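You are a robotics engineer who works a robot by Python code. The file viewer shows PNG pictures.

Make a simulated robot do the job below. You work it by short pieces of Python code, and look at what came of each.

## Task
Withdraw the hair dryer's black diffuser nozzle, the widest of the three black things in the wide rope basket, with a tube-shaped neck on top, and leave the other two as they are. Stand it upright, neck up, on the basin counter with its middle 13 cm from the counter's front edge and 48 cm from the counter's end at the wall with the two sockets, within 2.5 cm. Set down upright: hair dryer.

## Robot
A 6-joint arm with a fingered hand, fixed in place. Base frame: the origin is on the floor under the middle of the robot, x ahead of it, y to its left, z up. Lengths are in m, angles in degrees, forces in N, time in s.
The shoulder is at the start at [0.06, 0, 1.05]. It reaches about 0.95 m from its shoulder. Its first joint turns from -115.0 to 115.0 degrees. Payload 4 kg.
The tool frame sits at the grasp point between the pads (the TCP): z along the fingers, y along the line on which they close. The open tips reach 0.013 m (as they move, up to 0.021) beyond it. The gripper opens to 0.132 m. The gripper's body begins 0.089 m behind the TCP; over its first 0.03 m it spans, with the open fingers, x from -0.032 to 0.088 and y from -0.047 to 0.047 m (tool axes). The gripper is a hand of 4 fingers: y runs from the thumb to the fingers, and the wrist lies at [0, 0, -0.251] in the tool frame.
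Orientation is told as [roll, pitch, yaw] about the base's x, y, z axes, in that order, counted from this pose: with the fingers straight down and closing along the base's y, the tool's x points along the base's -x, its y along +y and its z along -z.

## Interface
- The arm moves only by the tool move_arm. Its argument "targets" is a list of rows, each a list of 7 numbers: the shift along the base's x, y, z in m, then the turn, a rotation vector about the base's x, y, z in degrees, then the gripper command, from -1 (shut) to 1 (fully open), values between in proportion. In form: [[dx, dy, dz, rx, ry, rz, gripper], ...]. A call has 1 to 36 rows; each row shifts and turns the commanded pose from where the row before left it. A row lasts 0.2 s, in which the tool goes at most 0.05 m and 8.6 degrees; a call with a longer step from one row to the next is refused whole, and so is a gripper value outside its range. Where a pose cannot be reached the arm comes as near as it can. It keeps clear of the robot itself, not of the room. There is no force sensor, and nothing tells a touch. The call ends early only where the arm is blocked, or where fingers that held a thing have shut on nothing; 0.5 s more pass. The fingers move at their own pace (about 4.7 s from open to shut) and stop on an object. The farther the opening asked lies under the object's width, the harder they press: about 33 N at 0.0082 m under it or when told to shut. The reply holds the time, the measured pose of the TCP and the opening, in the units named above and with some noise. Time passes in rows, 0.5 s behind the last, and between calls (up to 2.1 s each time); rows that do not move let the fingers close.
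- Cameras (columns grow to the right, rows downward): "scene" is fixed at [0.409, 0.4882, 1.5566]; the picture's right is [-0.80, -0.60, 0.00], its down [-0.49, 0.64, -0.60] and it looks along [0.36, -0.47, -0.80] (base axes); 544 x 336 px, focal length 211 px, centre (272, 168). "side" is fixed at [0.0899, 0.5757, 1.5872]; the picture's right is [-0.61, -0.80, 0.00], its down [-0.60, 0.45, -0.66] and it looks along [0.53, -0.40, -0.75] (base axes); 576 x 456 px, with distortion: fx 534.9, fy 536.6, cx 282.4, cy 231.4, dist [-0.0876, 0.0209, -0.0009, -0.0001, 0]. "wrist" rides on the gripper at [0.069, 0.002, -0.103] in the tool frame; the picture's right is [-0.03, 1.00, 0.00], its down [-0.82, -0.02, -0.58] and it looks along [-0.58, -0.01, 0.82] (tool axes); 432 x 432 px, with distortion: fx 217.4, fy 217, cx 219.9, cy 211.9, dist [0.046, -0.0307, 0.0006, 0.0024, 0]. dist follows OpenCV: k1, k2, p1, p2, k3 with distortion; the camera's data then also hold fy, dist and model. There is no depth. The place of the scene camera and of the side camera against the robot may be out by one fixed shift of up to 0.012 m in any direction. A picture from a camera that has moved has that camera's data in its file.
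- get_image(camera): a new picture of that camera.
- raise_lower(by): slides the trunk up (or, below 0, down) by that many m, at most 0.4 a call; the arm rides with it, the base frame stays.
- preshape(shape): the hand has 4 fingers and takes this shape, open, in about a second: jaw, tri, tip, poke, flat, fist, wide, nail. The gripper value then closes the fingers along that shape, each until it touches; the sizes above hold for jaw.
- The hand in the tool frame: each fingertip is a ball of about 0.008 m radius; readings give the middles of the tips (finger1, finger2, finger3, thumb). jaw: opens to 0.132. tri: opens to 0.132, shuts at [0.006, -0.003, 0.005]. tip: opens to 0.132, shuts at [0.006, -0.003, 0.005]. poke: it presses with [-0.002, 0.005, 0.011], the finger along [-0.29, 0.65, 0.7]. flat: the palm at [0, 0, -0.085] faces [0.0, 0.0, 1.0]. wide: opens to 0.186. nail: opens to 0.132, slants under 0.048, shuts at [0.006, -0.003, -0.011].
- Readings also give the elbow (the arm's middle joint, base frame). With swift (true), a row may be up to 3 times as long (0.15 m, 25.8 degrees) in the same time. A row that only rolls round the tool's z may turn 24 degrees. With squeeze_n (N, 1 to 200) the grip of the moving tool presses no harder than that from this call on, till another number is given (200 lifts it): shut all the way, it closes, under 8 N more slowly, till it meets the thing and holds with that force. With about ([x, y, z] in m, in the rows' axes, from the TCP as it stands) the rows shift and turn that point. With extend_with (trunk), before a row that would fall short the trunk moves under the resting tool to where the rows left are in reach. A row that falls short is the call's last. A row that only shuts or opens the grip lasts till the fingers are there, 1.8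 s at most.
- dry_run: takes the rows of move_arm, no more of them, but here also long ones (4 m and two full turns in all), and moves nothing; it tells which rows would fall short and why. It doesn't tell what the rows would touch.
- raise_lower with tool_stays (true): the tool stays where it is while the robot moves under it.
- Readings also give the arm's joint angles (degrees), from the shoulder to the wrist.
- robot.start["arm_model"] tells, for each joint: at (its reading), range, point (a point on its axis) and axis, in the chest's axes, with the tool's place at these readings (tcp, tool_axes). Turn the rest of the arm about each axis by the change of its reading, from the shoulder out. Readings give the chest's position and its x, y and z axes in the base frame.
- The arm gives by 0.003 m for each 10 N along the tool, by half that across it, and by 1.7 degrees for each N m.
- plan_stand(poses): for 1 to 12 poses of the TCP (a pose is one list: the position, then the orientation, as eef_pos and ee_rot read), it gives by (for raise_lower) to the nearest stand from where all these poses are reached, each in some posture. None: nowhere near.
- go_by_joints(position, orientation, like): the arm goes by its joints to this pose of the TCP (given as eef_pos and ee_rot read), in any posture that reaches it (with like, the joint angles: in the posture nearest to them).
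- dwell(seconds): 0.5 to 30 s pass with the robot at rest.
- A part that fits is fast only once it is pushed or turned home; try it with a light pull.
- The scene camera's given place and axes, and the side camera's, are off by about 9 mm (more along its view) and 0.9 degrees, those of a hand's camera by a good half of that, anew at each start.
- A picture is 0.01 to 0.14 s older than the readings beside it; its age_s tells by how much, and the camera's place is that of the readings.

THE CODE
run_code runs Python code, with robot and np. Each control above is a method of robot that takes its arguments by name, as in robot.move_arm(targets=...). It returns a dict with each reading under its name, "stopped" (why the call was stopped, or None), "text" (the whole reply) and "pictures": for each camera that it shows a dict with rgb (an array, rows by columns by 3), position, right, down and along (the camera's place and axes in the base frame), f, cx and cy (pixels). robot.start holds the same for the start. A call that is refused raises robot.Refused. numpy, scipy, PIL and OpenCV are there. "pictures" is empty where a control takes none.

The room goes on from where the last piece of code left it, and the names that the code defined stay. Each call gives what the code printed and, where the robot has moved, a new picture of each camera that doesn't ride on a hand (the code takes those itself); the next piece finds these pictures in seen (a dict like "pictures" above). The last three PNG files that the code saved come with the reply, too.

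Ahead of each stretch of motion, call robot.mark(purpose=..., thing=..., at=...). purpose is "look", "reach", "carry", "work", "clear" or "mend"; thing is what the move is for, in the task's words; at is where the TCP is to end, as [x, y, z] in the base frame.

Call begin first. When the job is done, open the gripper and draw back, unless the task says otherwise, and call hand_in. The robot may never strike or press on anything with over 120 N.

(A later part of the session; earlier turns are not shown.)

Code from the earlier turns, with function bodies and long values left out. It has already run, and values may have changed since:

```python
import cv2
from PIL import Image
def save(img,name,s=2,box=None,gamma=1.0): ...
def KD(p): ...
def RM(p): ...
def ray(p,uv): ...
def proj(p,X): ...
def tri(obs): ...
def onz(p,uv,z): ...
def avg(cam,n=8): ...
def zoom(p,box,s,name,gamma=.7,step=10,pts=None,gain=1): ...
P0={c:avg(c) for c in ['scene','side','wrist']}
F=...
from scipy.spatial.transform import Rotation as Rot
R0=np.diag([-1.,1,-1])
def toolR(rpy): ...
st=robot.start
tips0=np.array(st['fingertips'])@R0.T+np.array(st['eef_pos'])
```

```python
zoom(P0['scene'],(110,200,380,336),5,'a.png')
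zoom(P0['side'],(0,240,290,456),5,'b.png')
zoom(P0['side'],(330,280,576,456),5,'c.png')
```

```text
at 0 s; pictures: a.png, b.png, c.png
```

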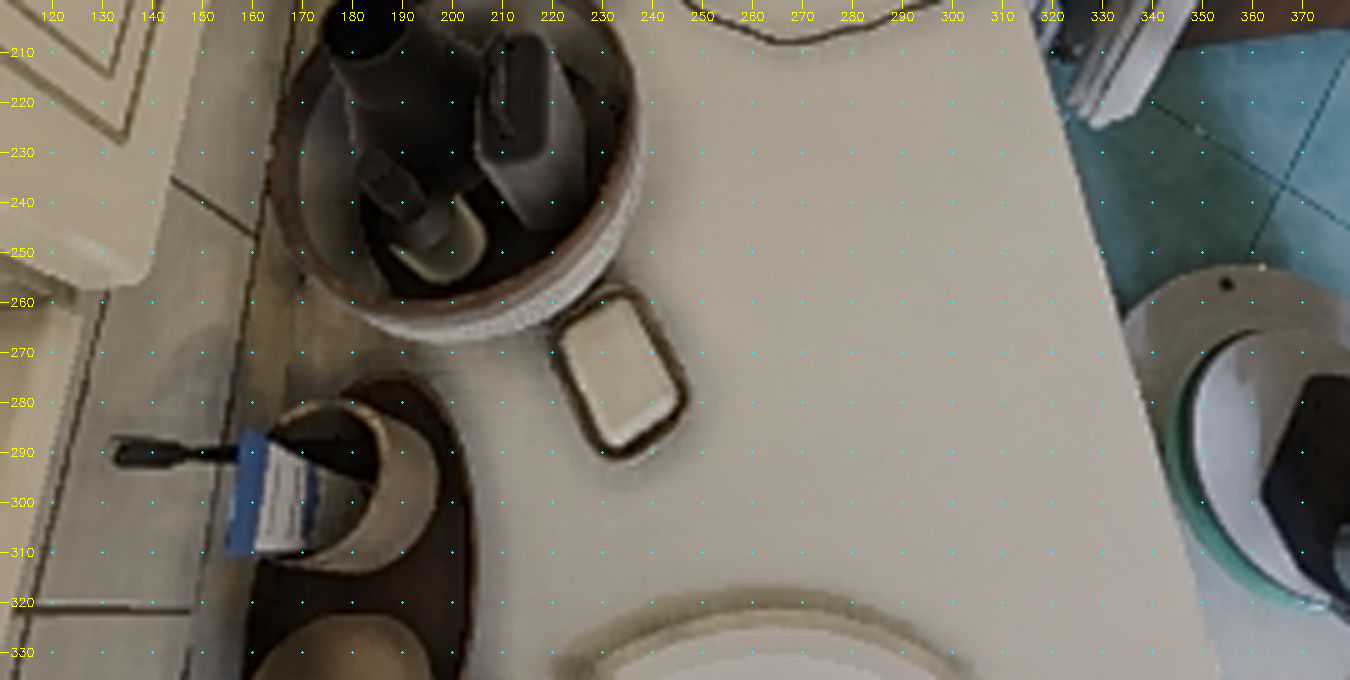

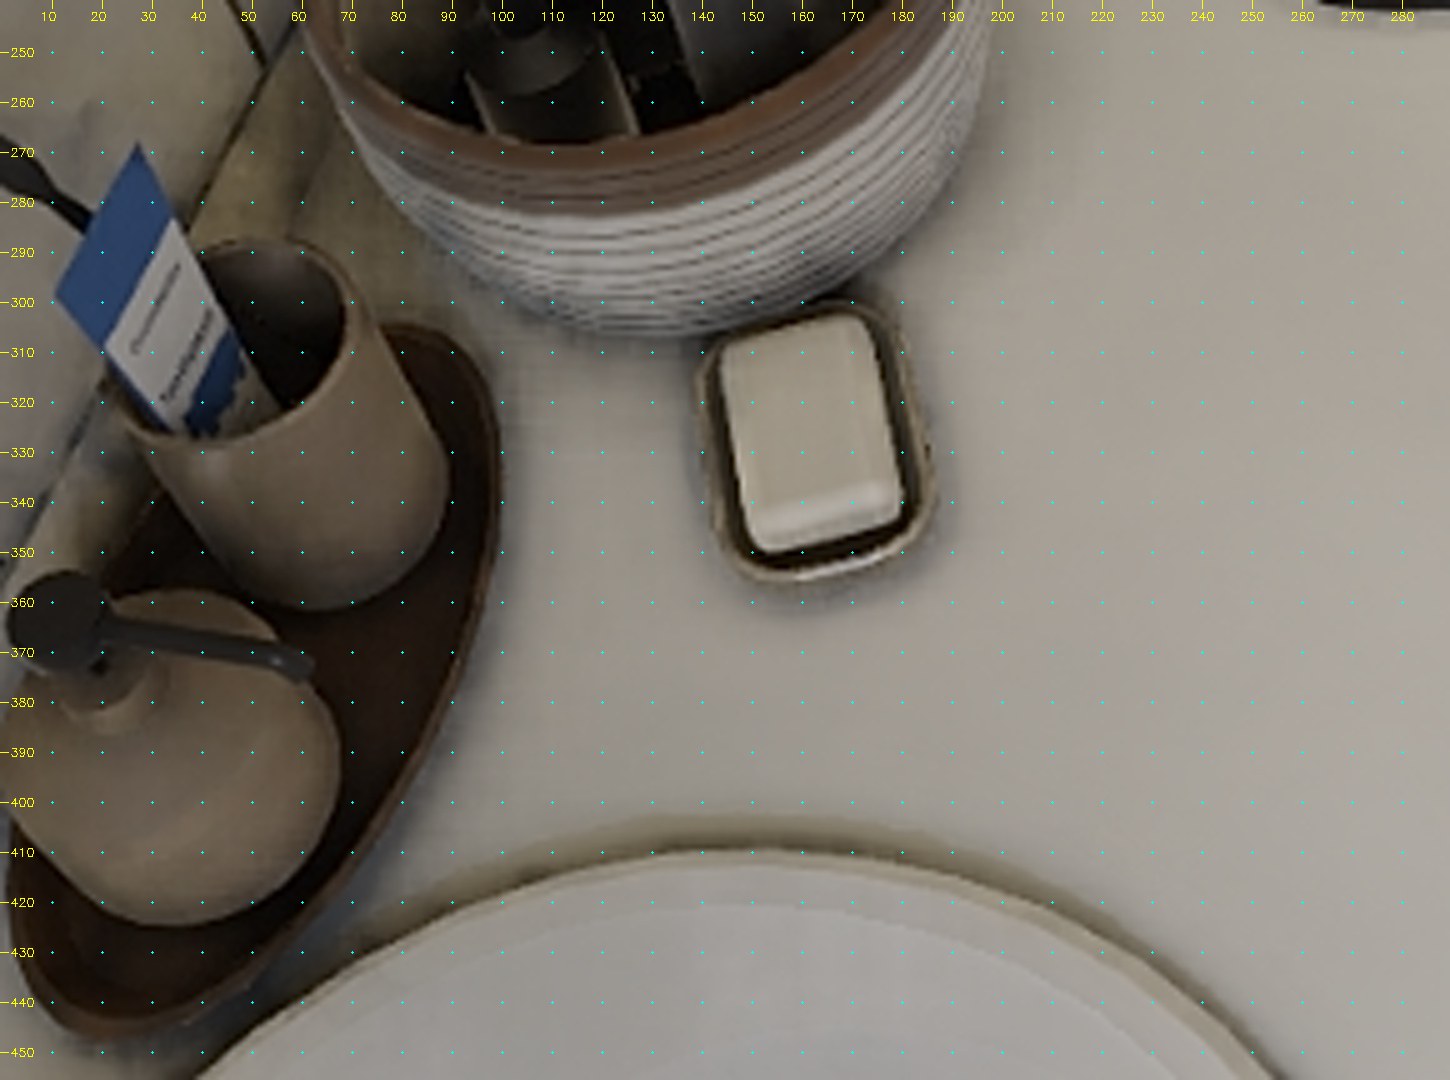

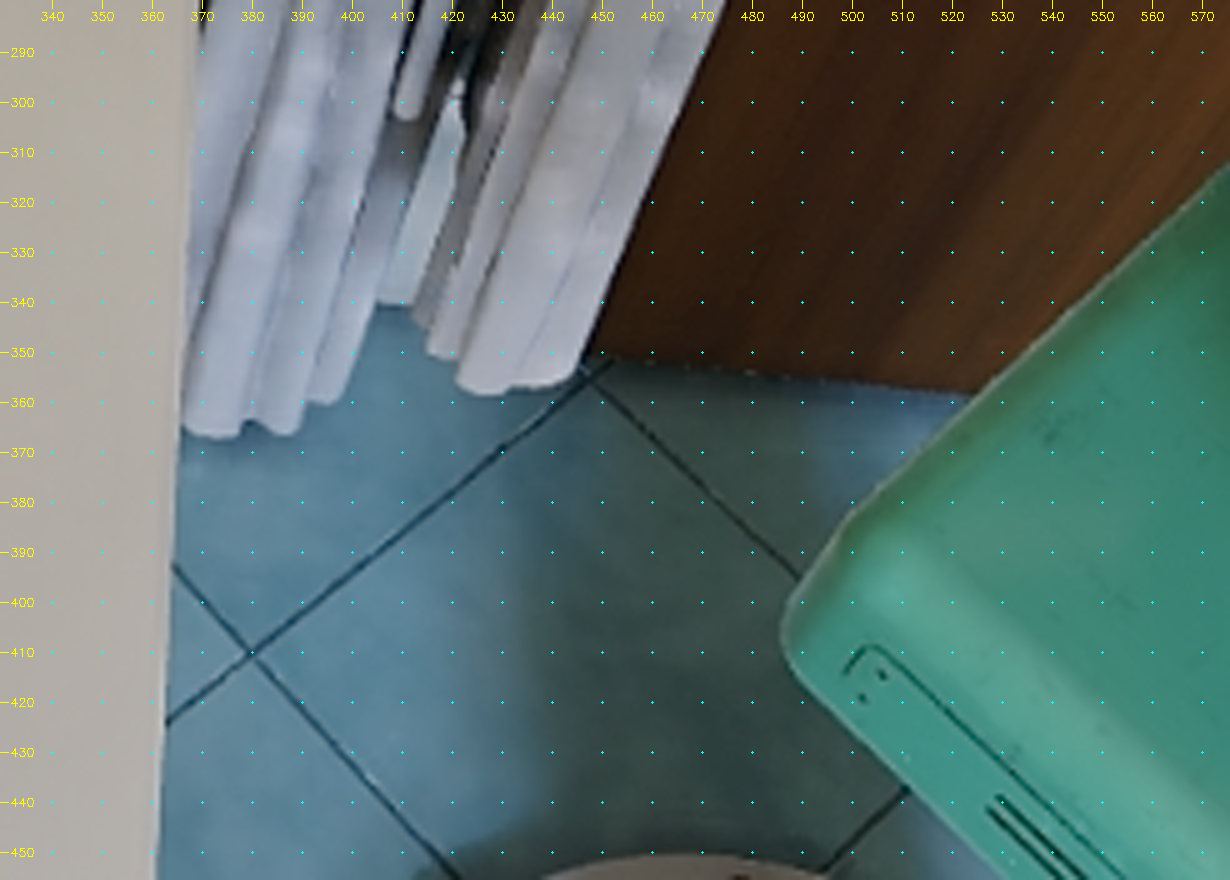

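```python
zoom(P0['scene'],(300,170,460,336),7,'a.png')
zoom(P0['scene'],(0,0,300,290),4,'b.png',step=20)
zoom(P0['side'],(0,0,230,260),5,'c.png')
```

```text
at 0 s; pictures: a.png, b.png, c.png
```

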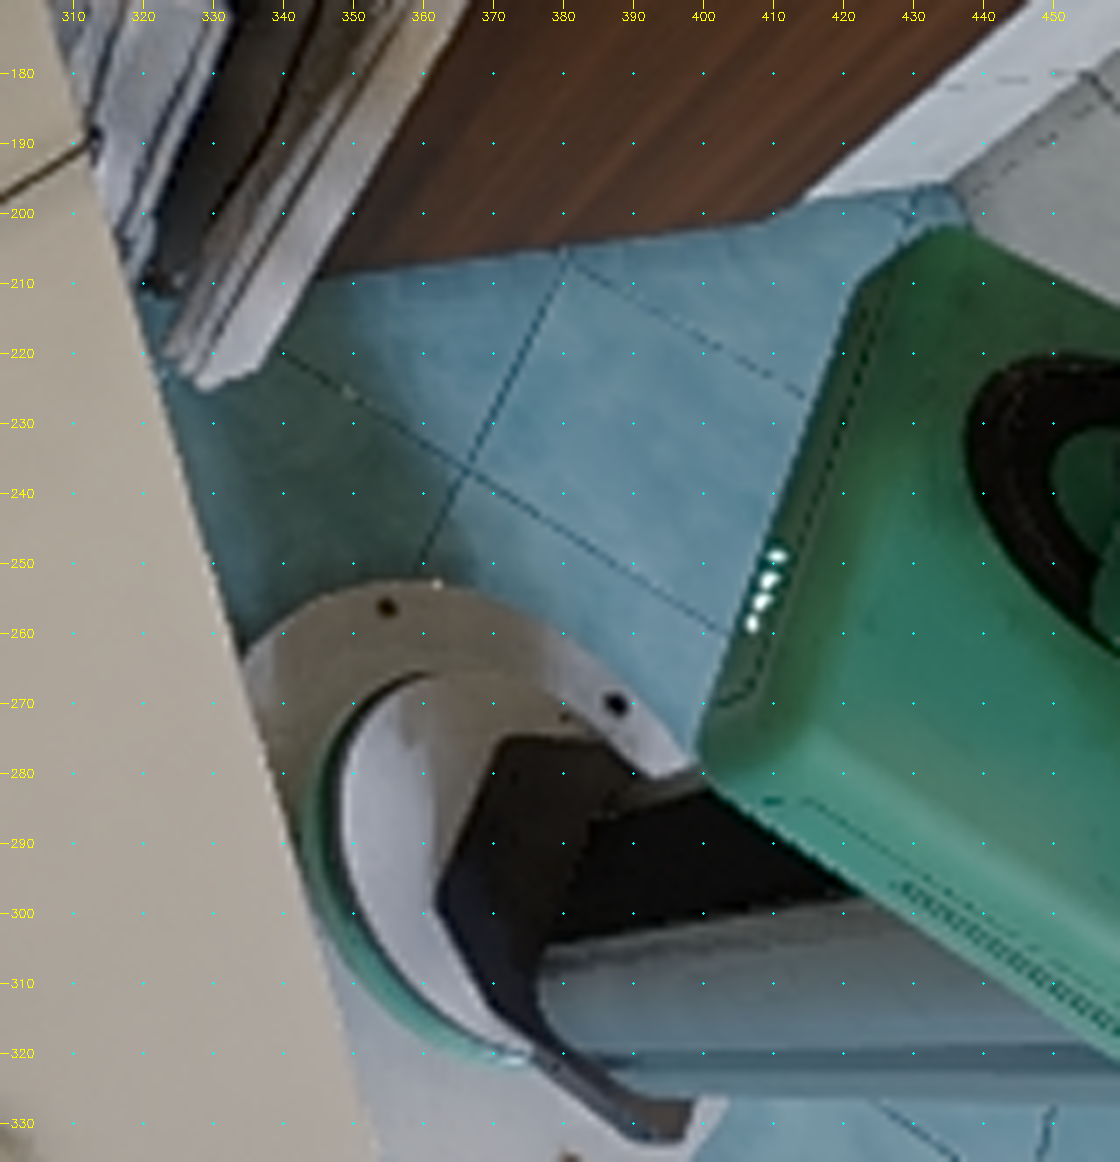

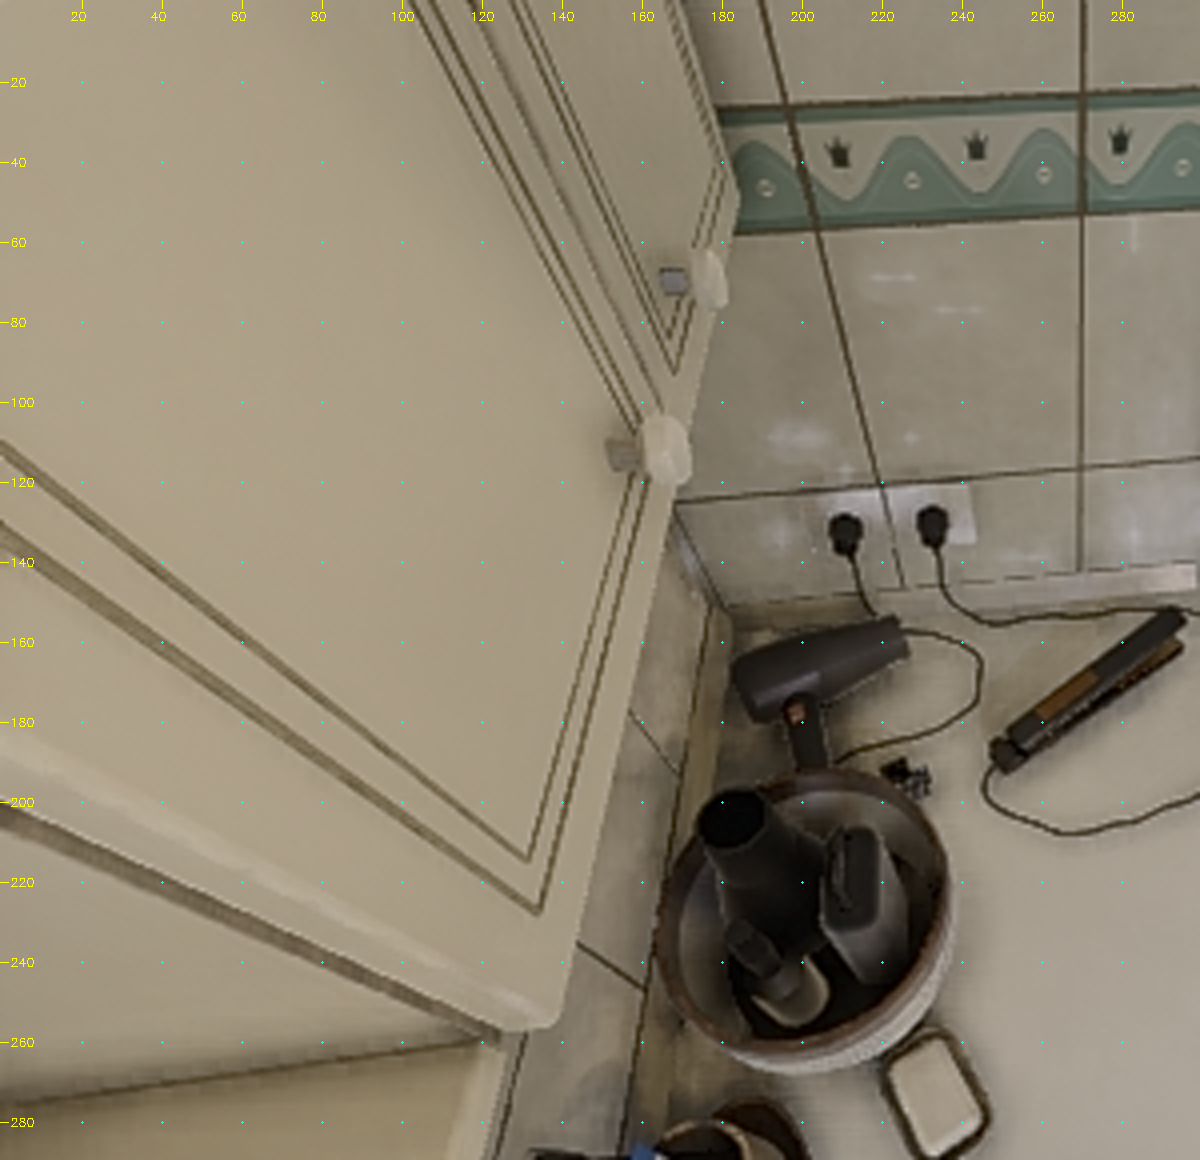

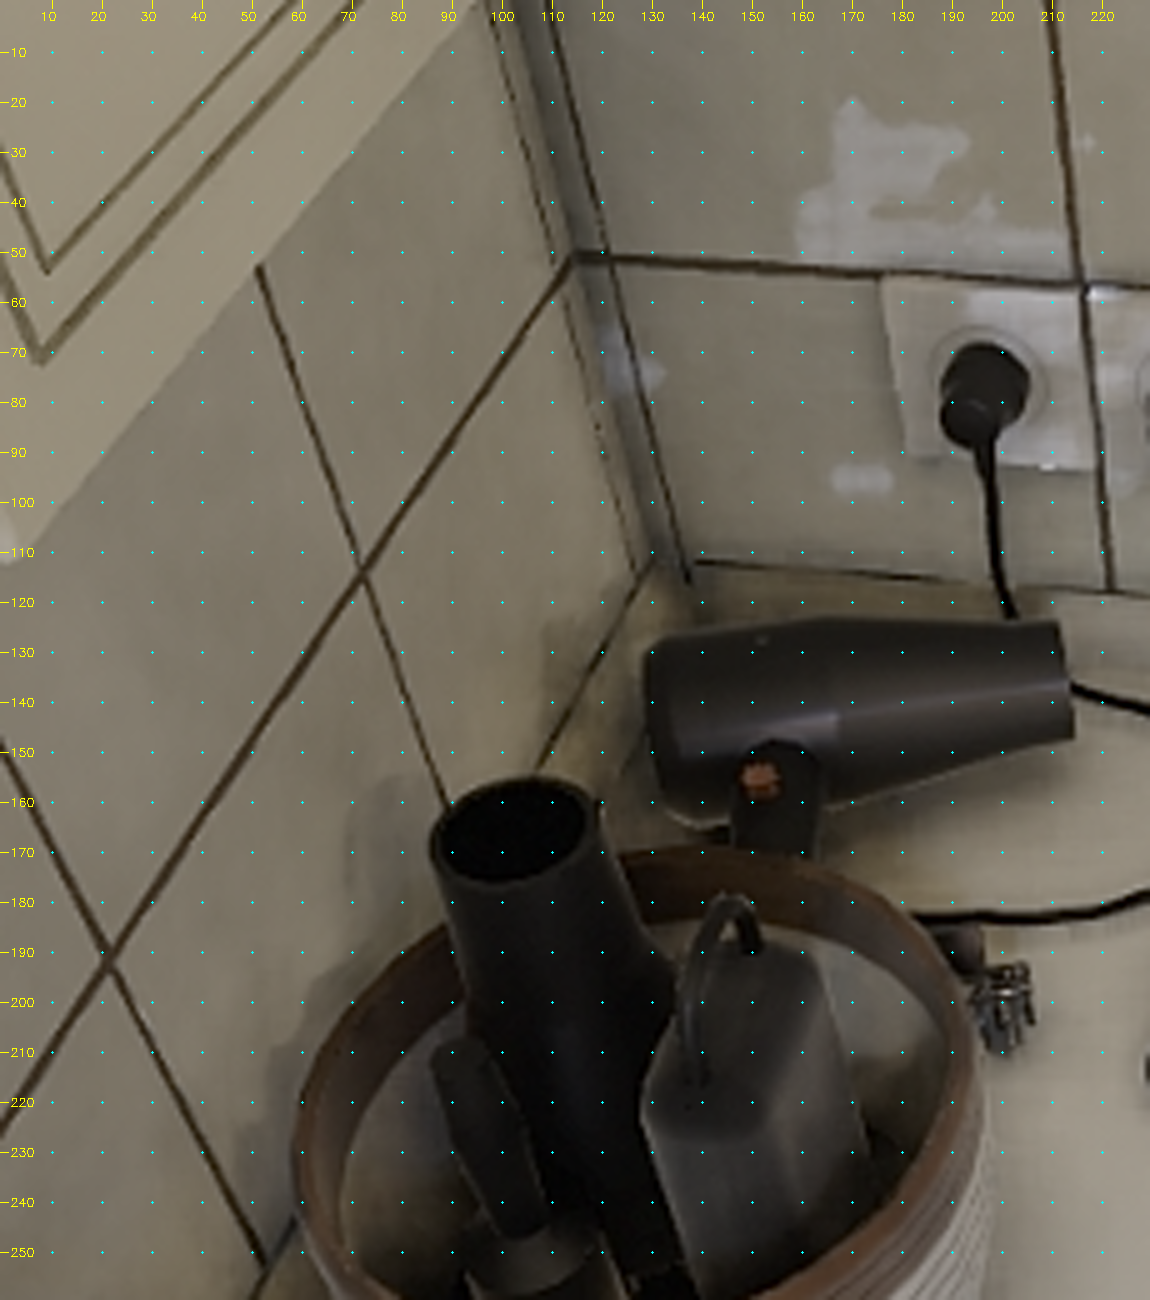

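```python
print(onz(P0['side'],(379.8,410.3),0),onz(P0['wrist'],(217.3,59.3),0),onz(P0['side'],(447.5,355.5),0),onz(P0['scene'],(366.4,236.8),0),onz(P0['scene'],(380,206),0))
F['tile2']['wrist']=(288.3,331.7)
F.update({
'dryled':dict(scene=(198.5,177.6),side=(151.4,155.3)),
'neck':dict(scene=(182.4,204.3),side=(102,166.2)),
'tp1':dict(scene=(158,285.3),side=(27.2,268)),
'tp2':dict(scene=(154.4,310.8),side=(10.3,298.6)),
'soap':dict(scene=(233,272.8),side=(161.5,323.7)),
'wt':dict(scene=(161,247.3),side=(52.8,253)),
'cab1':dict(scene=(131.5,214.7),side=(9,54)),
'cab2':dict(scene=(134.2,227.8),side=(7.5,72)),
'loop1':dict(scene=(211.5,208.8),side=(150,189.5)),
'loop2':dict(scene=(210.6,226.7),side=(139,215.8)),
'brush':dict(scene=(184.7,232.8),side=(91.5,210.5)),
'floor1':dict(side=(379.8,410.3),wrist=(217.3,59.3)),
'bolt':dict(scene=(354.8,256.3),side=(477.6,456.3)),
})
F.pop('cordx')
tipobs={'scene':[(352.5,137.5),(340.7,132),(361.2,106),(372.8,111.3)],'side':[(435.3,92.7),(416.2,80.6),(482.3,48.7),(501.8,59.3)],'wrist':[(360,165),(338,220),(105.5,226),(82,171)]}
from scipy.optimize import least_squares
def adj(p,q):
    # q: rotation (cam axes, deg), translation (cam axes, m)
    R=RM(p);u,s,vt=np.linalg.svd(R);R=u@vt
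    Rn=Rot.from_rotvec(np.radians(q[:3])).as_matrix()@R
    n=dict(p);n['right'],n['down'],n['along']=Rn;n['position']=np.array(p['position'])+R.T@q[3:];return n
V={c:P0[c] for c in P0}  # views
def base(c): return 'wrist' if c.startswith('w') else ('scene' if c.startswith('sc') else 'side')
known=[(c,tips0[i],tipobs[c][i],2. if c=='wrist' else .8) for c in tipobs for i in range(4)]
vert=[('scene',(270.4,1),(269.4,142.4)),('scene',(190.2,0),(225.2,146.5)),('side',(51.2,53),(88.6,161)),('side',(0,147.5),(52.8,253)),('wrist',(224,242.5),(228.5,374)),('scene',(0,110.5),(131.5,214.7)),('side',(209.3,0),(221.8,117.8))]
def BA(verbose=True):
    names=list(F);cams=['scene','side','wrist']
    X0=np.array([tri([(V[c],uv) for c,uv in F[k].items()])[0] for k in names])
    def unpack(x):
        q={c:x[6*i:6*i+6] for i,c in enumerate(cams)}
        return q,{c:adj(V[c],q[base(c)]) for c in V},dict(zip(names,x[18:].reshape(-1,3)))
    def res(x):
        q,C,X=unpack(x);r=[]
        for c in cams:
            s=.55 if c=='wrist' else 1
            r+=list(q[c][:3]/(.7*s))+list(q[c][3:]/(.004 if c=='wrist' else .009))
        for c in C:
            ks=[k for k in names if c in F[k]]
            if ks: r+=list(((proj(C[c],[X[k] for k in ks])-np.array([F[k][c] for k in ks]))/.6).ravel())
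        for c,Xk,uv,s in known: r+=list((proj(C[c],Xk)[0]-uv)/s)
        for c,a,b in vert:
            n=np.cross(ray(C[c],a)[1],ray(C[c],b)[1]);r.append(n[2]/np.linalg.norm(n)/.005)
        r.append(X['floor1'][2]/.004)
        r.append((X['tile1'][2]-X['tile2'][2])/.001);r.append((X['tile1b'][2]-X['tile2b'][2])/.001)
        return np.array(r)
    s=least_squares(res,np.r_[np.zeros(18),X0.ravel()],loss='soft_l1',x_scale='jac')
    q,C,X=unpack(s.x)
    cov=np.linalg.inv(s.jac.T@s.jac);sd=np.sqrt(np.diag(cov))[18:].reshape(-1,3)
    if verbose:
        print('cost',s.cost)
        for c in q: print(c,q[c].round(4))
        for i,k in enumerate(names): print(k,X[k].round(4),sd[i].round(4),{c:np.round(proj(C[c],X[k])[0]-uv,1).tolist() for c,uv in F[k].items()})
        print([(c,np.round(proj(C[c],Xk)[0]-uv,1).tolist()) for c,Xk,uv,s_ in known])
    return q,C,X
q,C,X=BA()
```

```text
[ 0.43642865 -0.06555171  0.        ] [ 0.42106474 -0.06273441  0.        ] [ 0.4347738  -0.37538783  0.        ] [ 0.16819167 -0.35058298  0.        ] [ 0.17862659 -0.65751396  0.        ]
cost 14.768944674700855
scene [ 0.3945 -0.9246  0.4554  0.0107  0.0042 -0.0032]
side [0.4651 0.2865 0.2716 0.0099 0.0061 0.0204]
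wrist [ 0.1828 -0.0145 -0.4347 -0.0015  0.0007  0.0015]
tile1 [ 0.8015 -0.0507  0.992 ] [0.0038 0.0024 0.0034] {'scene': [-0.1, 0.1], 'side': [0.6, -0.2], 'wrist': [0.4, 0.3]}
tile1b [ 0.8017 -0.0508  0.8405] [0.0039 0.0025 0.0045] {'scene': [-0.0, -0.1], 'side': [0.0, 0.1], 'wrist': [-0.0, 0.1]}
tile2 [0.9422 0.0925 0.9926] [0.0049 0.0027 0.0035] {'scene': [-0.3, -0.3], 'side': [-0.1, 0.0], 'wrist': [-0.2, -1.2]}
tile2b [0.9425 0.093  0.8405] [0.0054 0.0034 0.0046] {'scene': [0.2, 0.2], 'side': [-0.1, -0.1]}
upst_top [ 0.7016 -0.1412  0.8462] [0.0033 0.0027 0.0044] {'scene': [0.0, 0.2], 'side': [-0.2, -0.3], 'wrist': [-0.1, -0.4]}
or1 [0.6937 0.0736 0.8716] [0.0026 0.0018 0.0032] {'scene': [-0.3, 0.3], 'side': [0.0, -0.3], 'wrist': [-0.0, -0.2]}
or2 [0.6808 0.0746 0.8666] [0.0025 0.0018 0.0032] {'scene': [-0.3, -0.2], 'side': [0.2, 0.1], 'wrist': [0.1, 0.0]}
or3 [0.6959 0.1427 0.8593] [0.0027 0.002  0.0033] {'scene': [0.6, -0.2], 'side': [-0.1, 0.3], 'wrist': [0.0, 0.4]}
or4 [0.7083 0.1431 0.8651] [0.0027 0.0021 0.0032] {'scene': [0.3, 0.5], 'side': [-0.1, -0.2], 'wrist': [-0.1, 0.0]}
led [0.685  0.1438 0.8265] [0.0027 0.0021 0.0034] {'side': [-0.0, -0.0], 'wrist': [-0.0, -0.0]}
plugR [0.8948 0.0739 0.9517] [0.0045 0.0025 0.0037] {'scene': [0.2, 0.2], 'side': [-0.0, 0.2], 'wrist': [-0.1, 0.4]}
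plugL [0.9571 0.1353 0.9507] [0.0051 0.0028 0.004 ] {'scene': [0.3, -0.2], 'side': [-0.1, 0.3], 'wrist': [-0.0, 0.2]}
dryled [0.8854 0.2903 0.8743] [0.0093 0.0045 0.009 ] {'scene': [-0.1, 0.1], 'side': [0.0, -0.0]}
neck [0.7551 0.4176 1.0095] [0.0066 0.0037 0.006 ] {'scene': [0.0, -0.0], 'side': [-0.0, 0.0]}
tp1 [0.6414 0.5832 0.9983] [0.0057 0.0043 0.0059] {'scene': [0.3, -0.1], 'side': [-0.2, 0.0]}
tp2 [0.6066 0.6186 0.9974] [0.0055 0.0046 0.0058] {'scene': [-0.2, 0.1], 'side': [0.1, -0.0]}
soap [0.5577 0.4521 0.8386] [0.0045 0.0035 0.007 ] {'scene': [0.0, -0.0], 'side': [-0.0, 0.0]}
wt [0.7951 0.5394 0.844 ] [0.0079 0.0045 0.0087] {'scene': [-0.2, 0.1], 'side': [0.2, -0.0]}
cab1 [0.5958 0.5021 1.3111] [0.0058 0.0037 0.0035] {'scene': [-0.0, 0.0], 'side': [0.0, -0.0]}
cab2 [0.5866 0.5106 1.2998] [0.0056 0.0037 0.0035] {'scene': [-0.0, 0.0], 'side': [0.0, -0.0]}
loop1 [0.697  0.3703 0.976 ] [0.0057 0.0035 0.006 ] {'scene': [0.1, -0.1], 'side': [-0.1, 0.0]}
loop2 [0.6603 0.4092 0.9722] [0.0054 0.0035 0.006 ] {'scene': [0.2, -0.1], 'side': [-0.1, 0.0]}
brush [0.6942 0.4665 0.992 ] [0.0059 0.0037 0.006 ] {'scene': [-0.1, 0.1], 'side': [0.1, -0.0]}
floor1 [ 4.269e-01 -5.830e-02 -2.000e-04] [0.0054 0.0038 0.0039] {'side': [0.1, -0.0], 'wrist': [0.1, 0.1]}
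bolt [ 0.1469 -0.1545  0.0696] [0.0053 0.0132 0.0277] {'scene': [0.1, -0.1], 'side': [-0.1, 0.0]}
[('scene', [-0.2, 0.2]), ('scene', [-0.0, 0.1]), ('scene', [0.3, 0.0]), ('scene', [-0.5, -0.6]), ('side', [-0.1, -0.4]), ('side', [0.6, -0.1]), ('side', [0.2, 0.3]), ('side', [-0.7, 0.3]), ('wrist', [-0.4, 0.0]), ('wrist', [0.9, -1.8]), ('wrist', [-0.9, -0.9]), ('wrist', [0.3, 2.4])]
at 0 s; pictures: none, as the robot has not moved
```

```python
from scipy.ndimage import map_coordinates,gaussian_filter
def edge(p,a,b,n=25,w=4):
    g=gaussian_filter(np.array(p['rgb'],float),(.6,.6,0));a=np.array(a,float);b=np.array(b,float)
    t=(b-a)/np.linalg.norm(b-a);nn=np.array([-t[1],t[0]]);out=[]
    s=np.arange(-w,w+.01,.1)
    for k in np.linspace(0,1,n):
        c=a+(b-a)*k;pts=c+s[:,None]*nn
        v=np.array([map_coordinates(g[...,i],[pts[:,1],pts[:,0]],order=3,mode='nearest') for i in range(3)])
        d=np.linalg.norm(np.gradient(v,axis=1),axis=0);out.append(pts[np.argmax(d)])
    return np.array(out)
def plane(p,pts):
    D=np.array([ray(p,u)[1] for u in pts])
    for it in range(3):
        n=np.linalg.svd(D)[2][-1];e=np.abs(D@n);D=D[e<=max(2.5*np.median(e),1e-4)]
    return n,n@p['position']
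Ep={'side':edge(P0['side'],(369,290),(360.5,450)),'scene':edge(P0['scene'],(318.5,210),(347,314)),'wrist':edge(P0['wrist'],(205,180),(385,3),w=3)}
pl={c:plane(C[c],Ep[c]) for c in Ep}
for z in [.80,.81,.82]:
    print(z)
    for c in Ep:
        a=onz(C[c],Ep[c][0],z);b=onz(C[c],Ep[c][-1],z)
        n,d=pl[c];m=n[:2]/np.linalg.norm(n[:2]);off=(d-n[2]*z)/np.linalg.norm(n[:2])
        if m[0]<0:m=-m;off=-off
        print(c,np.degrees(np.arctan2(m[1],m[0])).round(2),round(off-m@[.45,.1],4),a.round(3),b.round(3))
print(tri([(C['side'],(373.8,146)),(C['scene'],(298.5,147))]))
zoom(P0['wrist'],(160,0,410,230),5,'c.png',gamma=.8,pts=Ep['wrist'])
zoom(P0['side'],(320,110,400,260),8,'b.png',gamma=1.3,gain=1.5)
```

```text
0.8
side 45.0 -0.0005 [0.426 0.124 0.8  ] [0.229 0.321 0.8  ]
scene 45.22 -0.0031 [0.457 0.089 0.8  ] [0.219 0.325 0.8  ]
wrist 44.3 -0.0006 [ 0.645 -0.087  0.8  ] [0.356 0.206 0.8  ]
0.81
side 45.0 0.0004 [0.422 0.13  0.81 ] [0.227 0.324 0.81 ]
scene 45.22 0.0001 [0.456 0.094 0.81 ] [0.221 0.327 0.81 ]
wrist 44.3 -0.0035 [ 0.64  -0.087  0.81 ] [0.357 0.2   0.81 ]
0.82
side 45.0 0.0014 [0.417 0.136 0.82 ] [0.225 0.327 0.82 ]
scene 45.22 0.0032 [0.455 0.099 0.82 ] [0.223 0.329 0.82 ]
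wrist 44.3 -0.0065 [ 0.635 -0.086  0.82 ] [0.358 0.195 0.82 ]
(array([ 0.68945764, -0.13203947,  0.81517083]), [array([-0.4,  0.4]), array([ 0.2, -0.2])])
at 0 s; pictures: c.png, b.png
```

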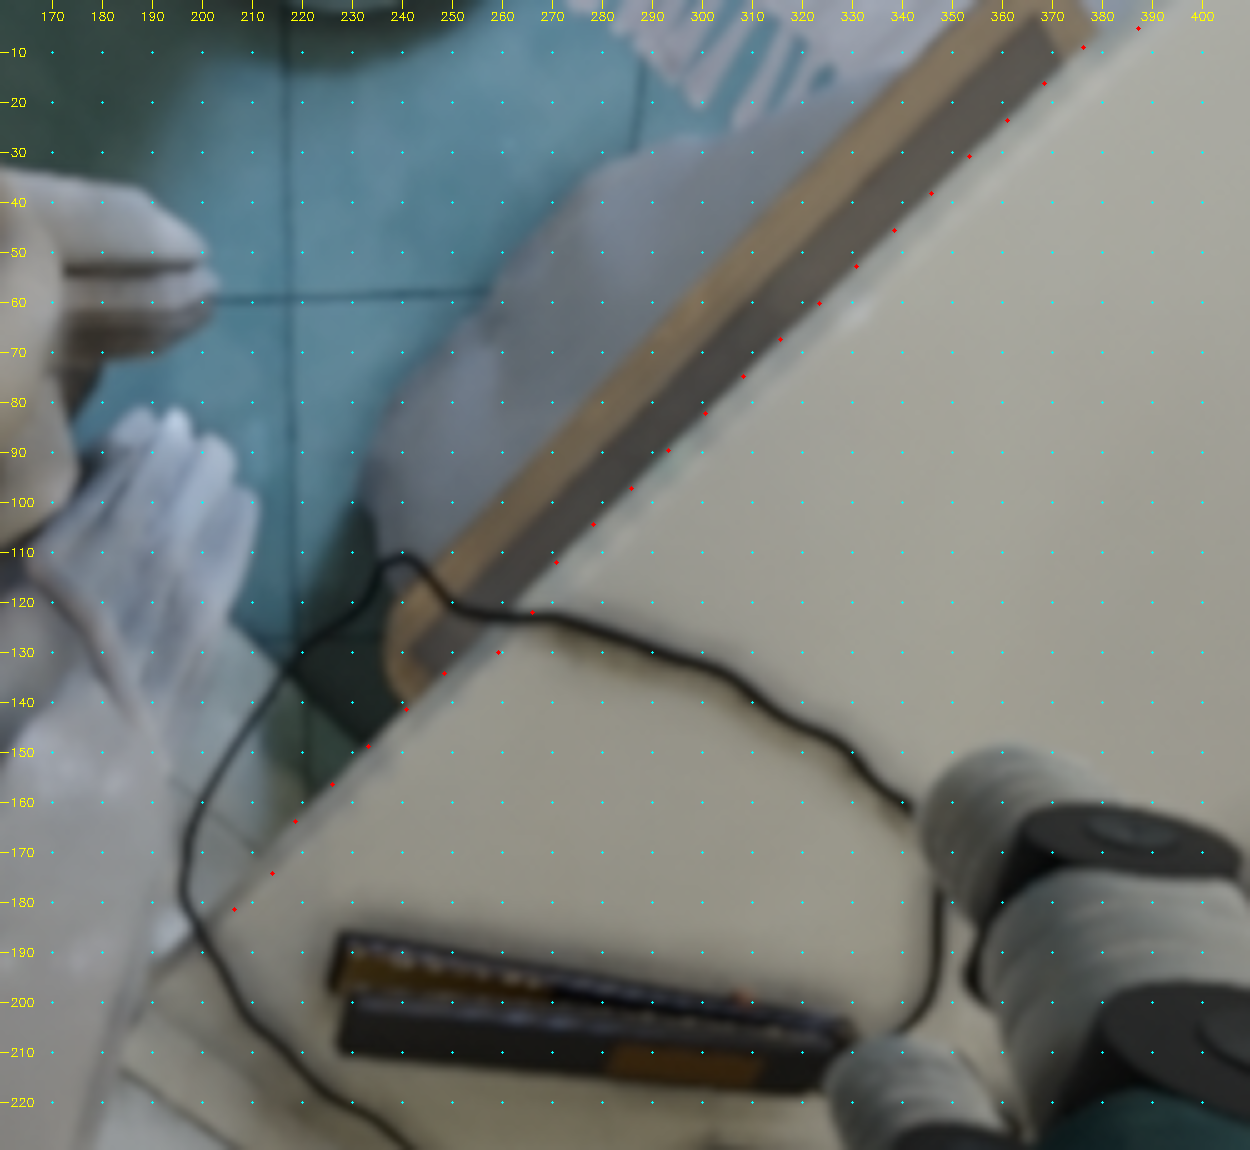

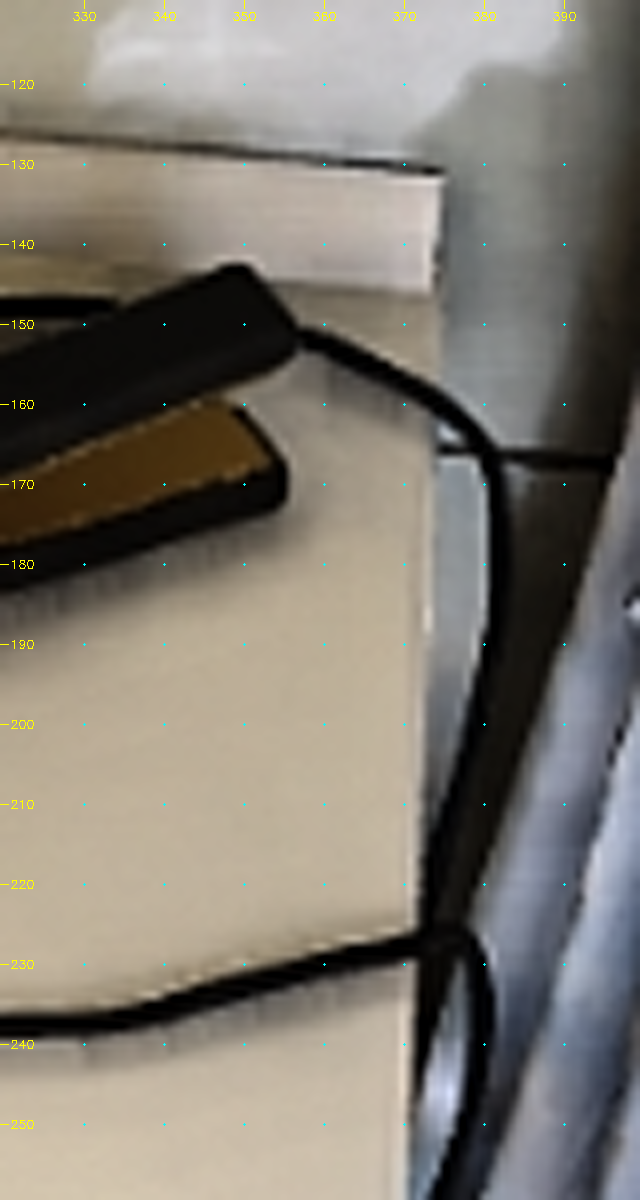

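```python
U=np.array([1,1,0])/2**.5;W=np.array([-1,1,0])/2**.5;Z=np.array([0,0,1.])
def uv(X): X=np.array(X);return np.stack([X@U,X@W,X@Z],-1)
def xyz(u,v,z): return u*U+v*W+z*Z
for k in ['neck','loop1','loop2','brush','wt','cab1','cab2','tile1b','tile2b','upst_top']: print(k,uv(X[k]).round(4))
def onplane(p,px,n,d):
    o,r=ray(p,px);return o+r*(d-o@n)/(r@n)
ucab=X['cab1']@U
print('cab bottom',[uv(onplane(C['side'],a,U,ucab)).round(3) for a in [(95,0),(50,53),(5,111)]],[uv(onplane(C['scene'],a,U,ucab)).round(3) for a in [(139,253),(157,175),(168,125),(184.5,50),(153,113),(166,70)]])
print('loop top',uv(onplane(C['side'],(141.5,184),U,X['loop1']@U)),uv(onplane(C['side'],(145,178),U,X['loop1']@U)))
for c in ['scene','side']: 
    P0[c]['rgb']=avg(c,30)['rgb'];C[c]['rgb']=P0[c]['rgb']
zoom(P0['scene'],(165,188,240,268),14,'a.png',gamma=.7,gain=3.5)
zoom(P0['side'],(75,148,185,275),10,'b.png',gamma=.7,gain=4)
def circ(c,r,z,n=60):
    t=np.linspace(0,2*np.pi,n);return np.c_[c[0]+r*np.cos(t),c[1]+r*np.sin(t),np.full(n,z)]
def fitcirc(obs,x0):
    def f(x): return [np.linalg.norm(onz(p,a,x[2])[:2]-x[:2])-x[3] for p,pts in obs for a in pts]
    s=least_squares(f,x0);return s.x,np.round(s.fun,4)
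rim=fitcirc([(C['side'],[(58,230),(70,199.5),(88,184),(125,170),(145,168.5),(170,175),(190,194),(194,210),(180,245),(150,266),(115,273),(80,262)]),(C['scene'],[(163,235),(168,215),(190,196),(205,191.5),(220,195),(232,206),(236.5,220),(228,245),(210,259),(195,263),(175,257)])],[.72,.42,.94,.1]);print(rim,uv(rim[0][:3]))
nk=fitcirc([(C['side'],[(85.5,170),(90,161),(105,155),(115,157),(119,163),(112,174),(98,177.8),(89,175.5)]),(C['scene'],[(173.5,206),(177,199.5),(185,196.3),(191.5,201),(189,209),(181,212.5)])],[.755,.417,1.01,.025]);print(nk)
```

```text
neck [ 0.8292 -0.2387  1.0095]
loop1 [ 0.7547 -0.2311  0.976 ]
loop2 [ 0.7562 -0.1775  0.9722]
brush [ 0.8208 -0.161   0.992 ]
wt [ 0.9437 -0.1808  0.844 ]
cab1 [ 0.7764 -0.0662  1.3111]
cab2 [ 0.7758 -0.0537  1.2998]
tile1b [ 0.531  -0.6028  0.8405]
tile2b [ 0.7322 -0.6006  0.8405]
upst_top [ 0.3963 -0.5959  0.8462]
cab bottom [array([ 0.776, -0.254,  1.273]), array([ 0.776, -0.129,  1.275]), array([ 0.776, -0.029,  1.273])] [array([ 0.776, -0.03 ,  1.275]), array([ 0.776, -0.152,  1.273]), array([ 0.776, -0.27 ,  1.273]), array([ 0.776, -0.577,  1.273]), array([ 0.776, -0.24 ,  1.327]), array([ 0.776, -0.376,  1.326])]
loop top [ 0.75472087 -0.20912065  1.00911444] [ 0.75472087 -0.22479109  1.00678702]
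(array([0.7082032 , 0.41624338, 0.93411357, 0.11074321]), array([-0.0014, -0.0003,  0.0003,  0.0017,  0.0033,  0.0019, -0.0006,
       -0.0011,  0.0017,  0.0038,  0.003 , -0.0032, -0.0011,  0.    ,
       -0.0014,  0.0019, -0.002 , -0.0042, -0.0026, -0.0004,  0.0003,
        0.0012, -0.0011])) [ 0.79510381 -0.20644677  0.93411357]
(array([0.75412684, 0.41719937, 1.0099978 , 0.02576106]), array([ 0.0005,  0.0002,  0.0007,  0.0007,  0.0001,  0.0004,  0.0004,
        0.0007, -0.0008, -0.0007, -0.0001, -0.0009, -0.0003, -0.0008]))
at 0 s; pictures: a.png, b.png
```

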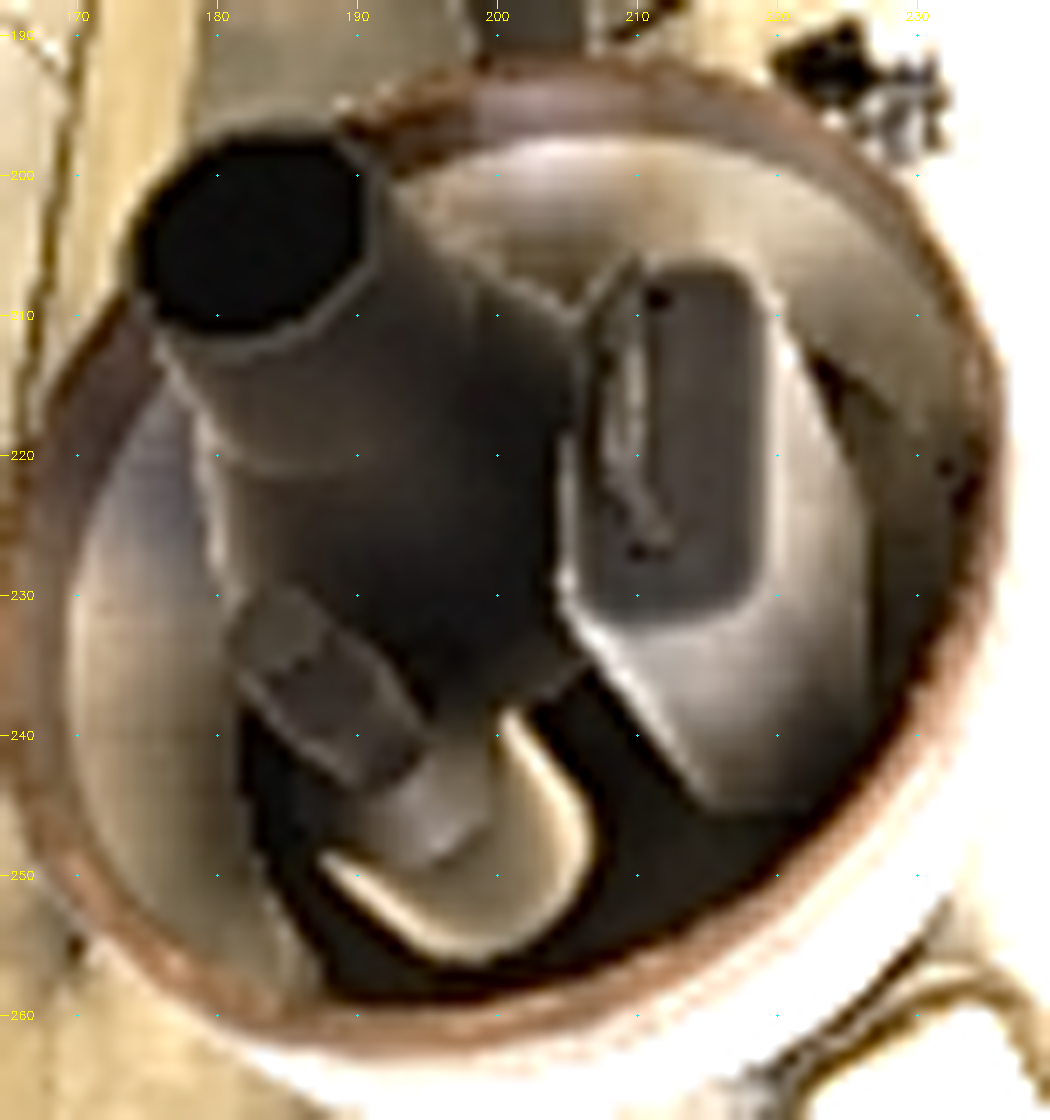

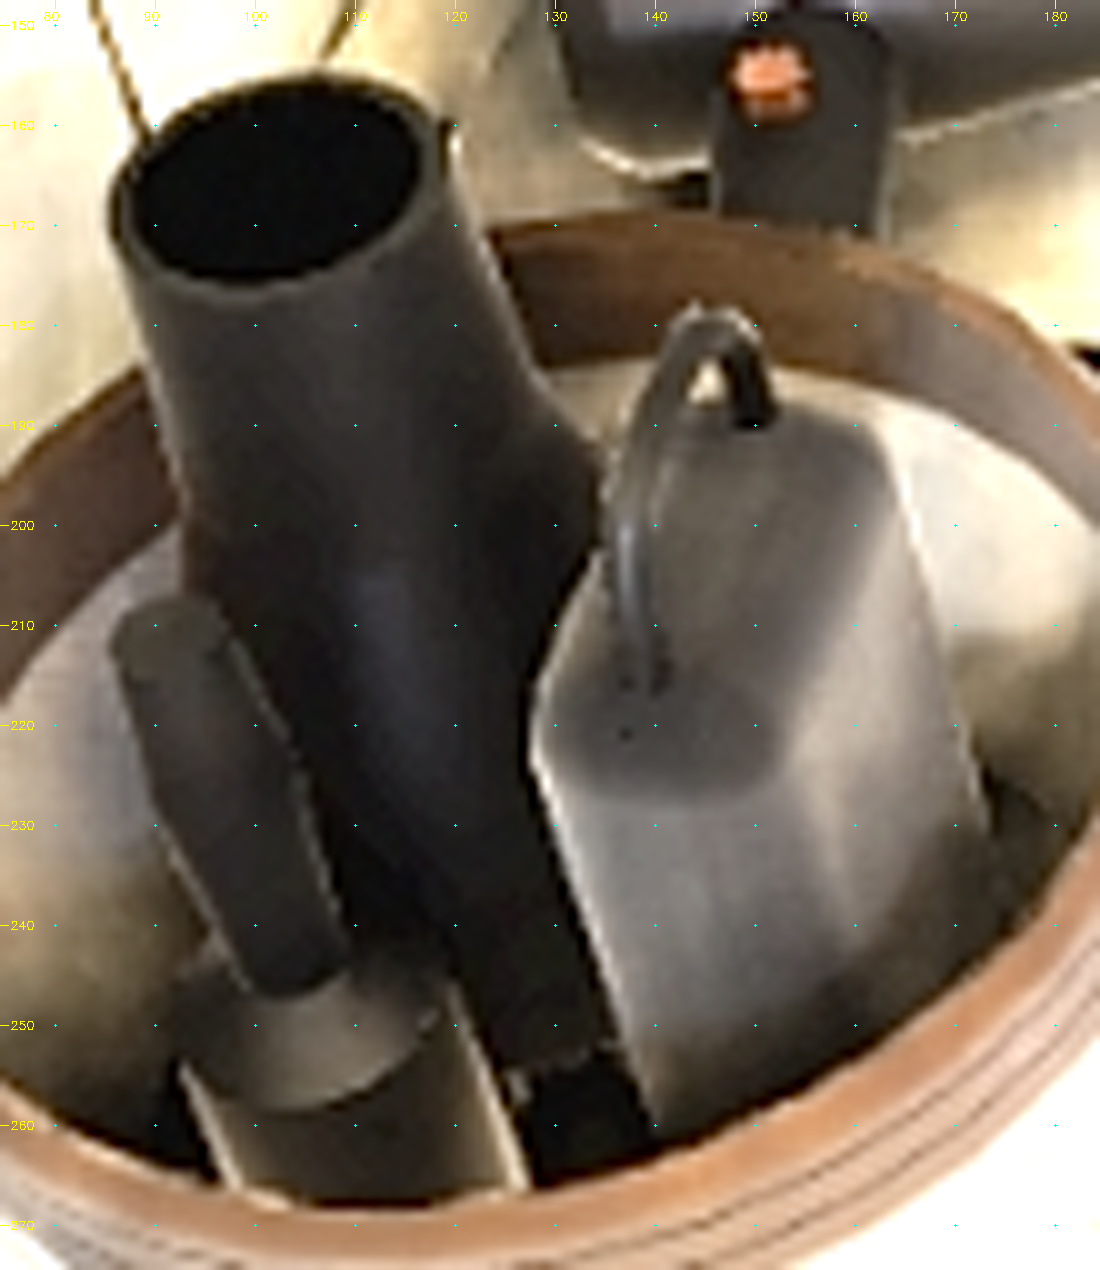

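```python
N=np.array([.7545,.4174])
def overlay(p,box,s,name,curves,gamma=.7,gain=3):
    zoom(p,box,s,name,gamma=gamma,gain=gain)
    a=np.array(Image.open(name));cols=[(255,0,0),(0,255,0),(0,160,255),(255,0,255),(255,160,0)]
    for i,cu in enumerate(curves):
        for u,v in proj(p,cu): cv2.circle(a,(int((u-box[0]+.5)*s),int((v-box[1]+.5)*s)),1,cols[i%5],-1)
    Image.fromarray(a).save(name)
cur=[circ(N,.0255,1.01),circ(N,.0255,.955),circ(N,.046,.90),circ(N,.046,.865),circ([.708,.416],.085,.85)]
overlay(C['scene'],(165,188,240,268),14,'a.png',cur)
overlay(C['side'],(75,148,185,275),10,'b.png',cur)
for c,px in [('scene',(204.5,236.3)),('side',(131,253))]:
    for z in [.82,.84,.85,.86,.87,.88]:
        print(c,z,np.linalg.norm(onz(C[c],px,z)[:2]-N).round(4))
print('box',[uv(onz(C['scene'],a,.972)).round(3) for a in [(206,208),(219,206),(219.5,231),(205,233)]],[uv(onz(C['side'],a,.972)).round(3) for a in [(163,190),(152,227),(127,226),(133,206)]])
```

```text
scene 0.82 0.0354
scene 0.84 0.0443
scene 0.85 0.0488
scene 0.86 0.0532
scene 0.87 0.0577
scene 0.88 0.0621
side 0.82 0.0228
side 0.84 0.0404
side 0.85 0.0492
side 0.86 0.0579
side 0.87 0.0667
side 0.88 0.0755
box [array([ 0.772, -0.238,  0.972]), array([ 0.734, -0.239,  0.972]), array([ 0.732, -0.161,  0.972]), array([ 0.772, -0.161,  0.972])] [array([ 0.736, -0.237,  0.972]), array([ 0.73 , -0.159,  0.972]), array([ 0.768, -0.155,  0.972]), array([ 0.772, -0.196,  0.972])]
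at 0 s; pictures: a.png, b.png
```

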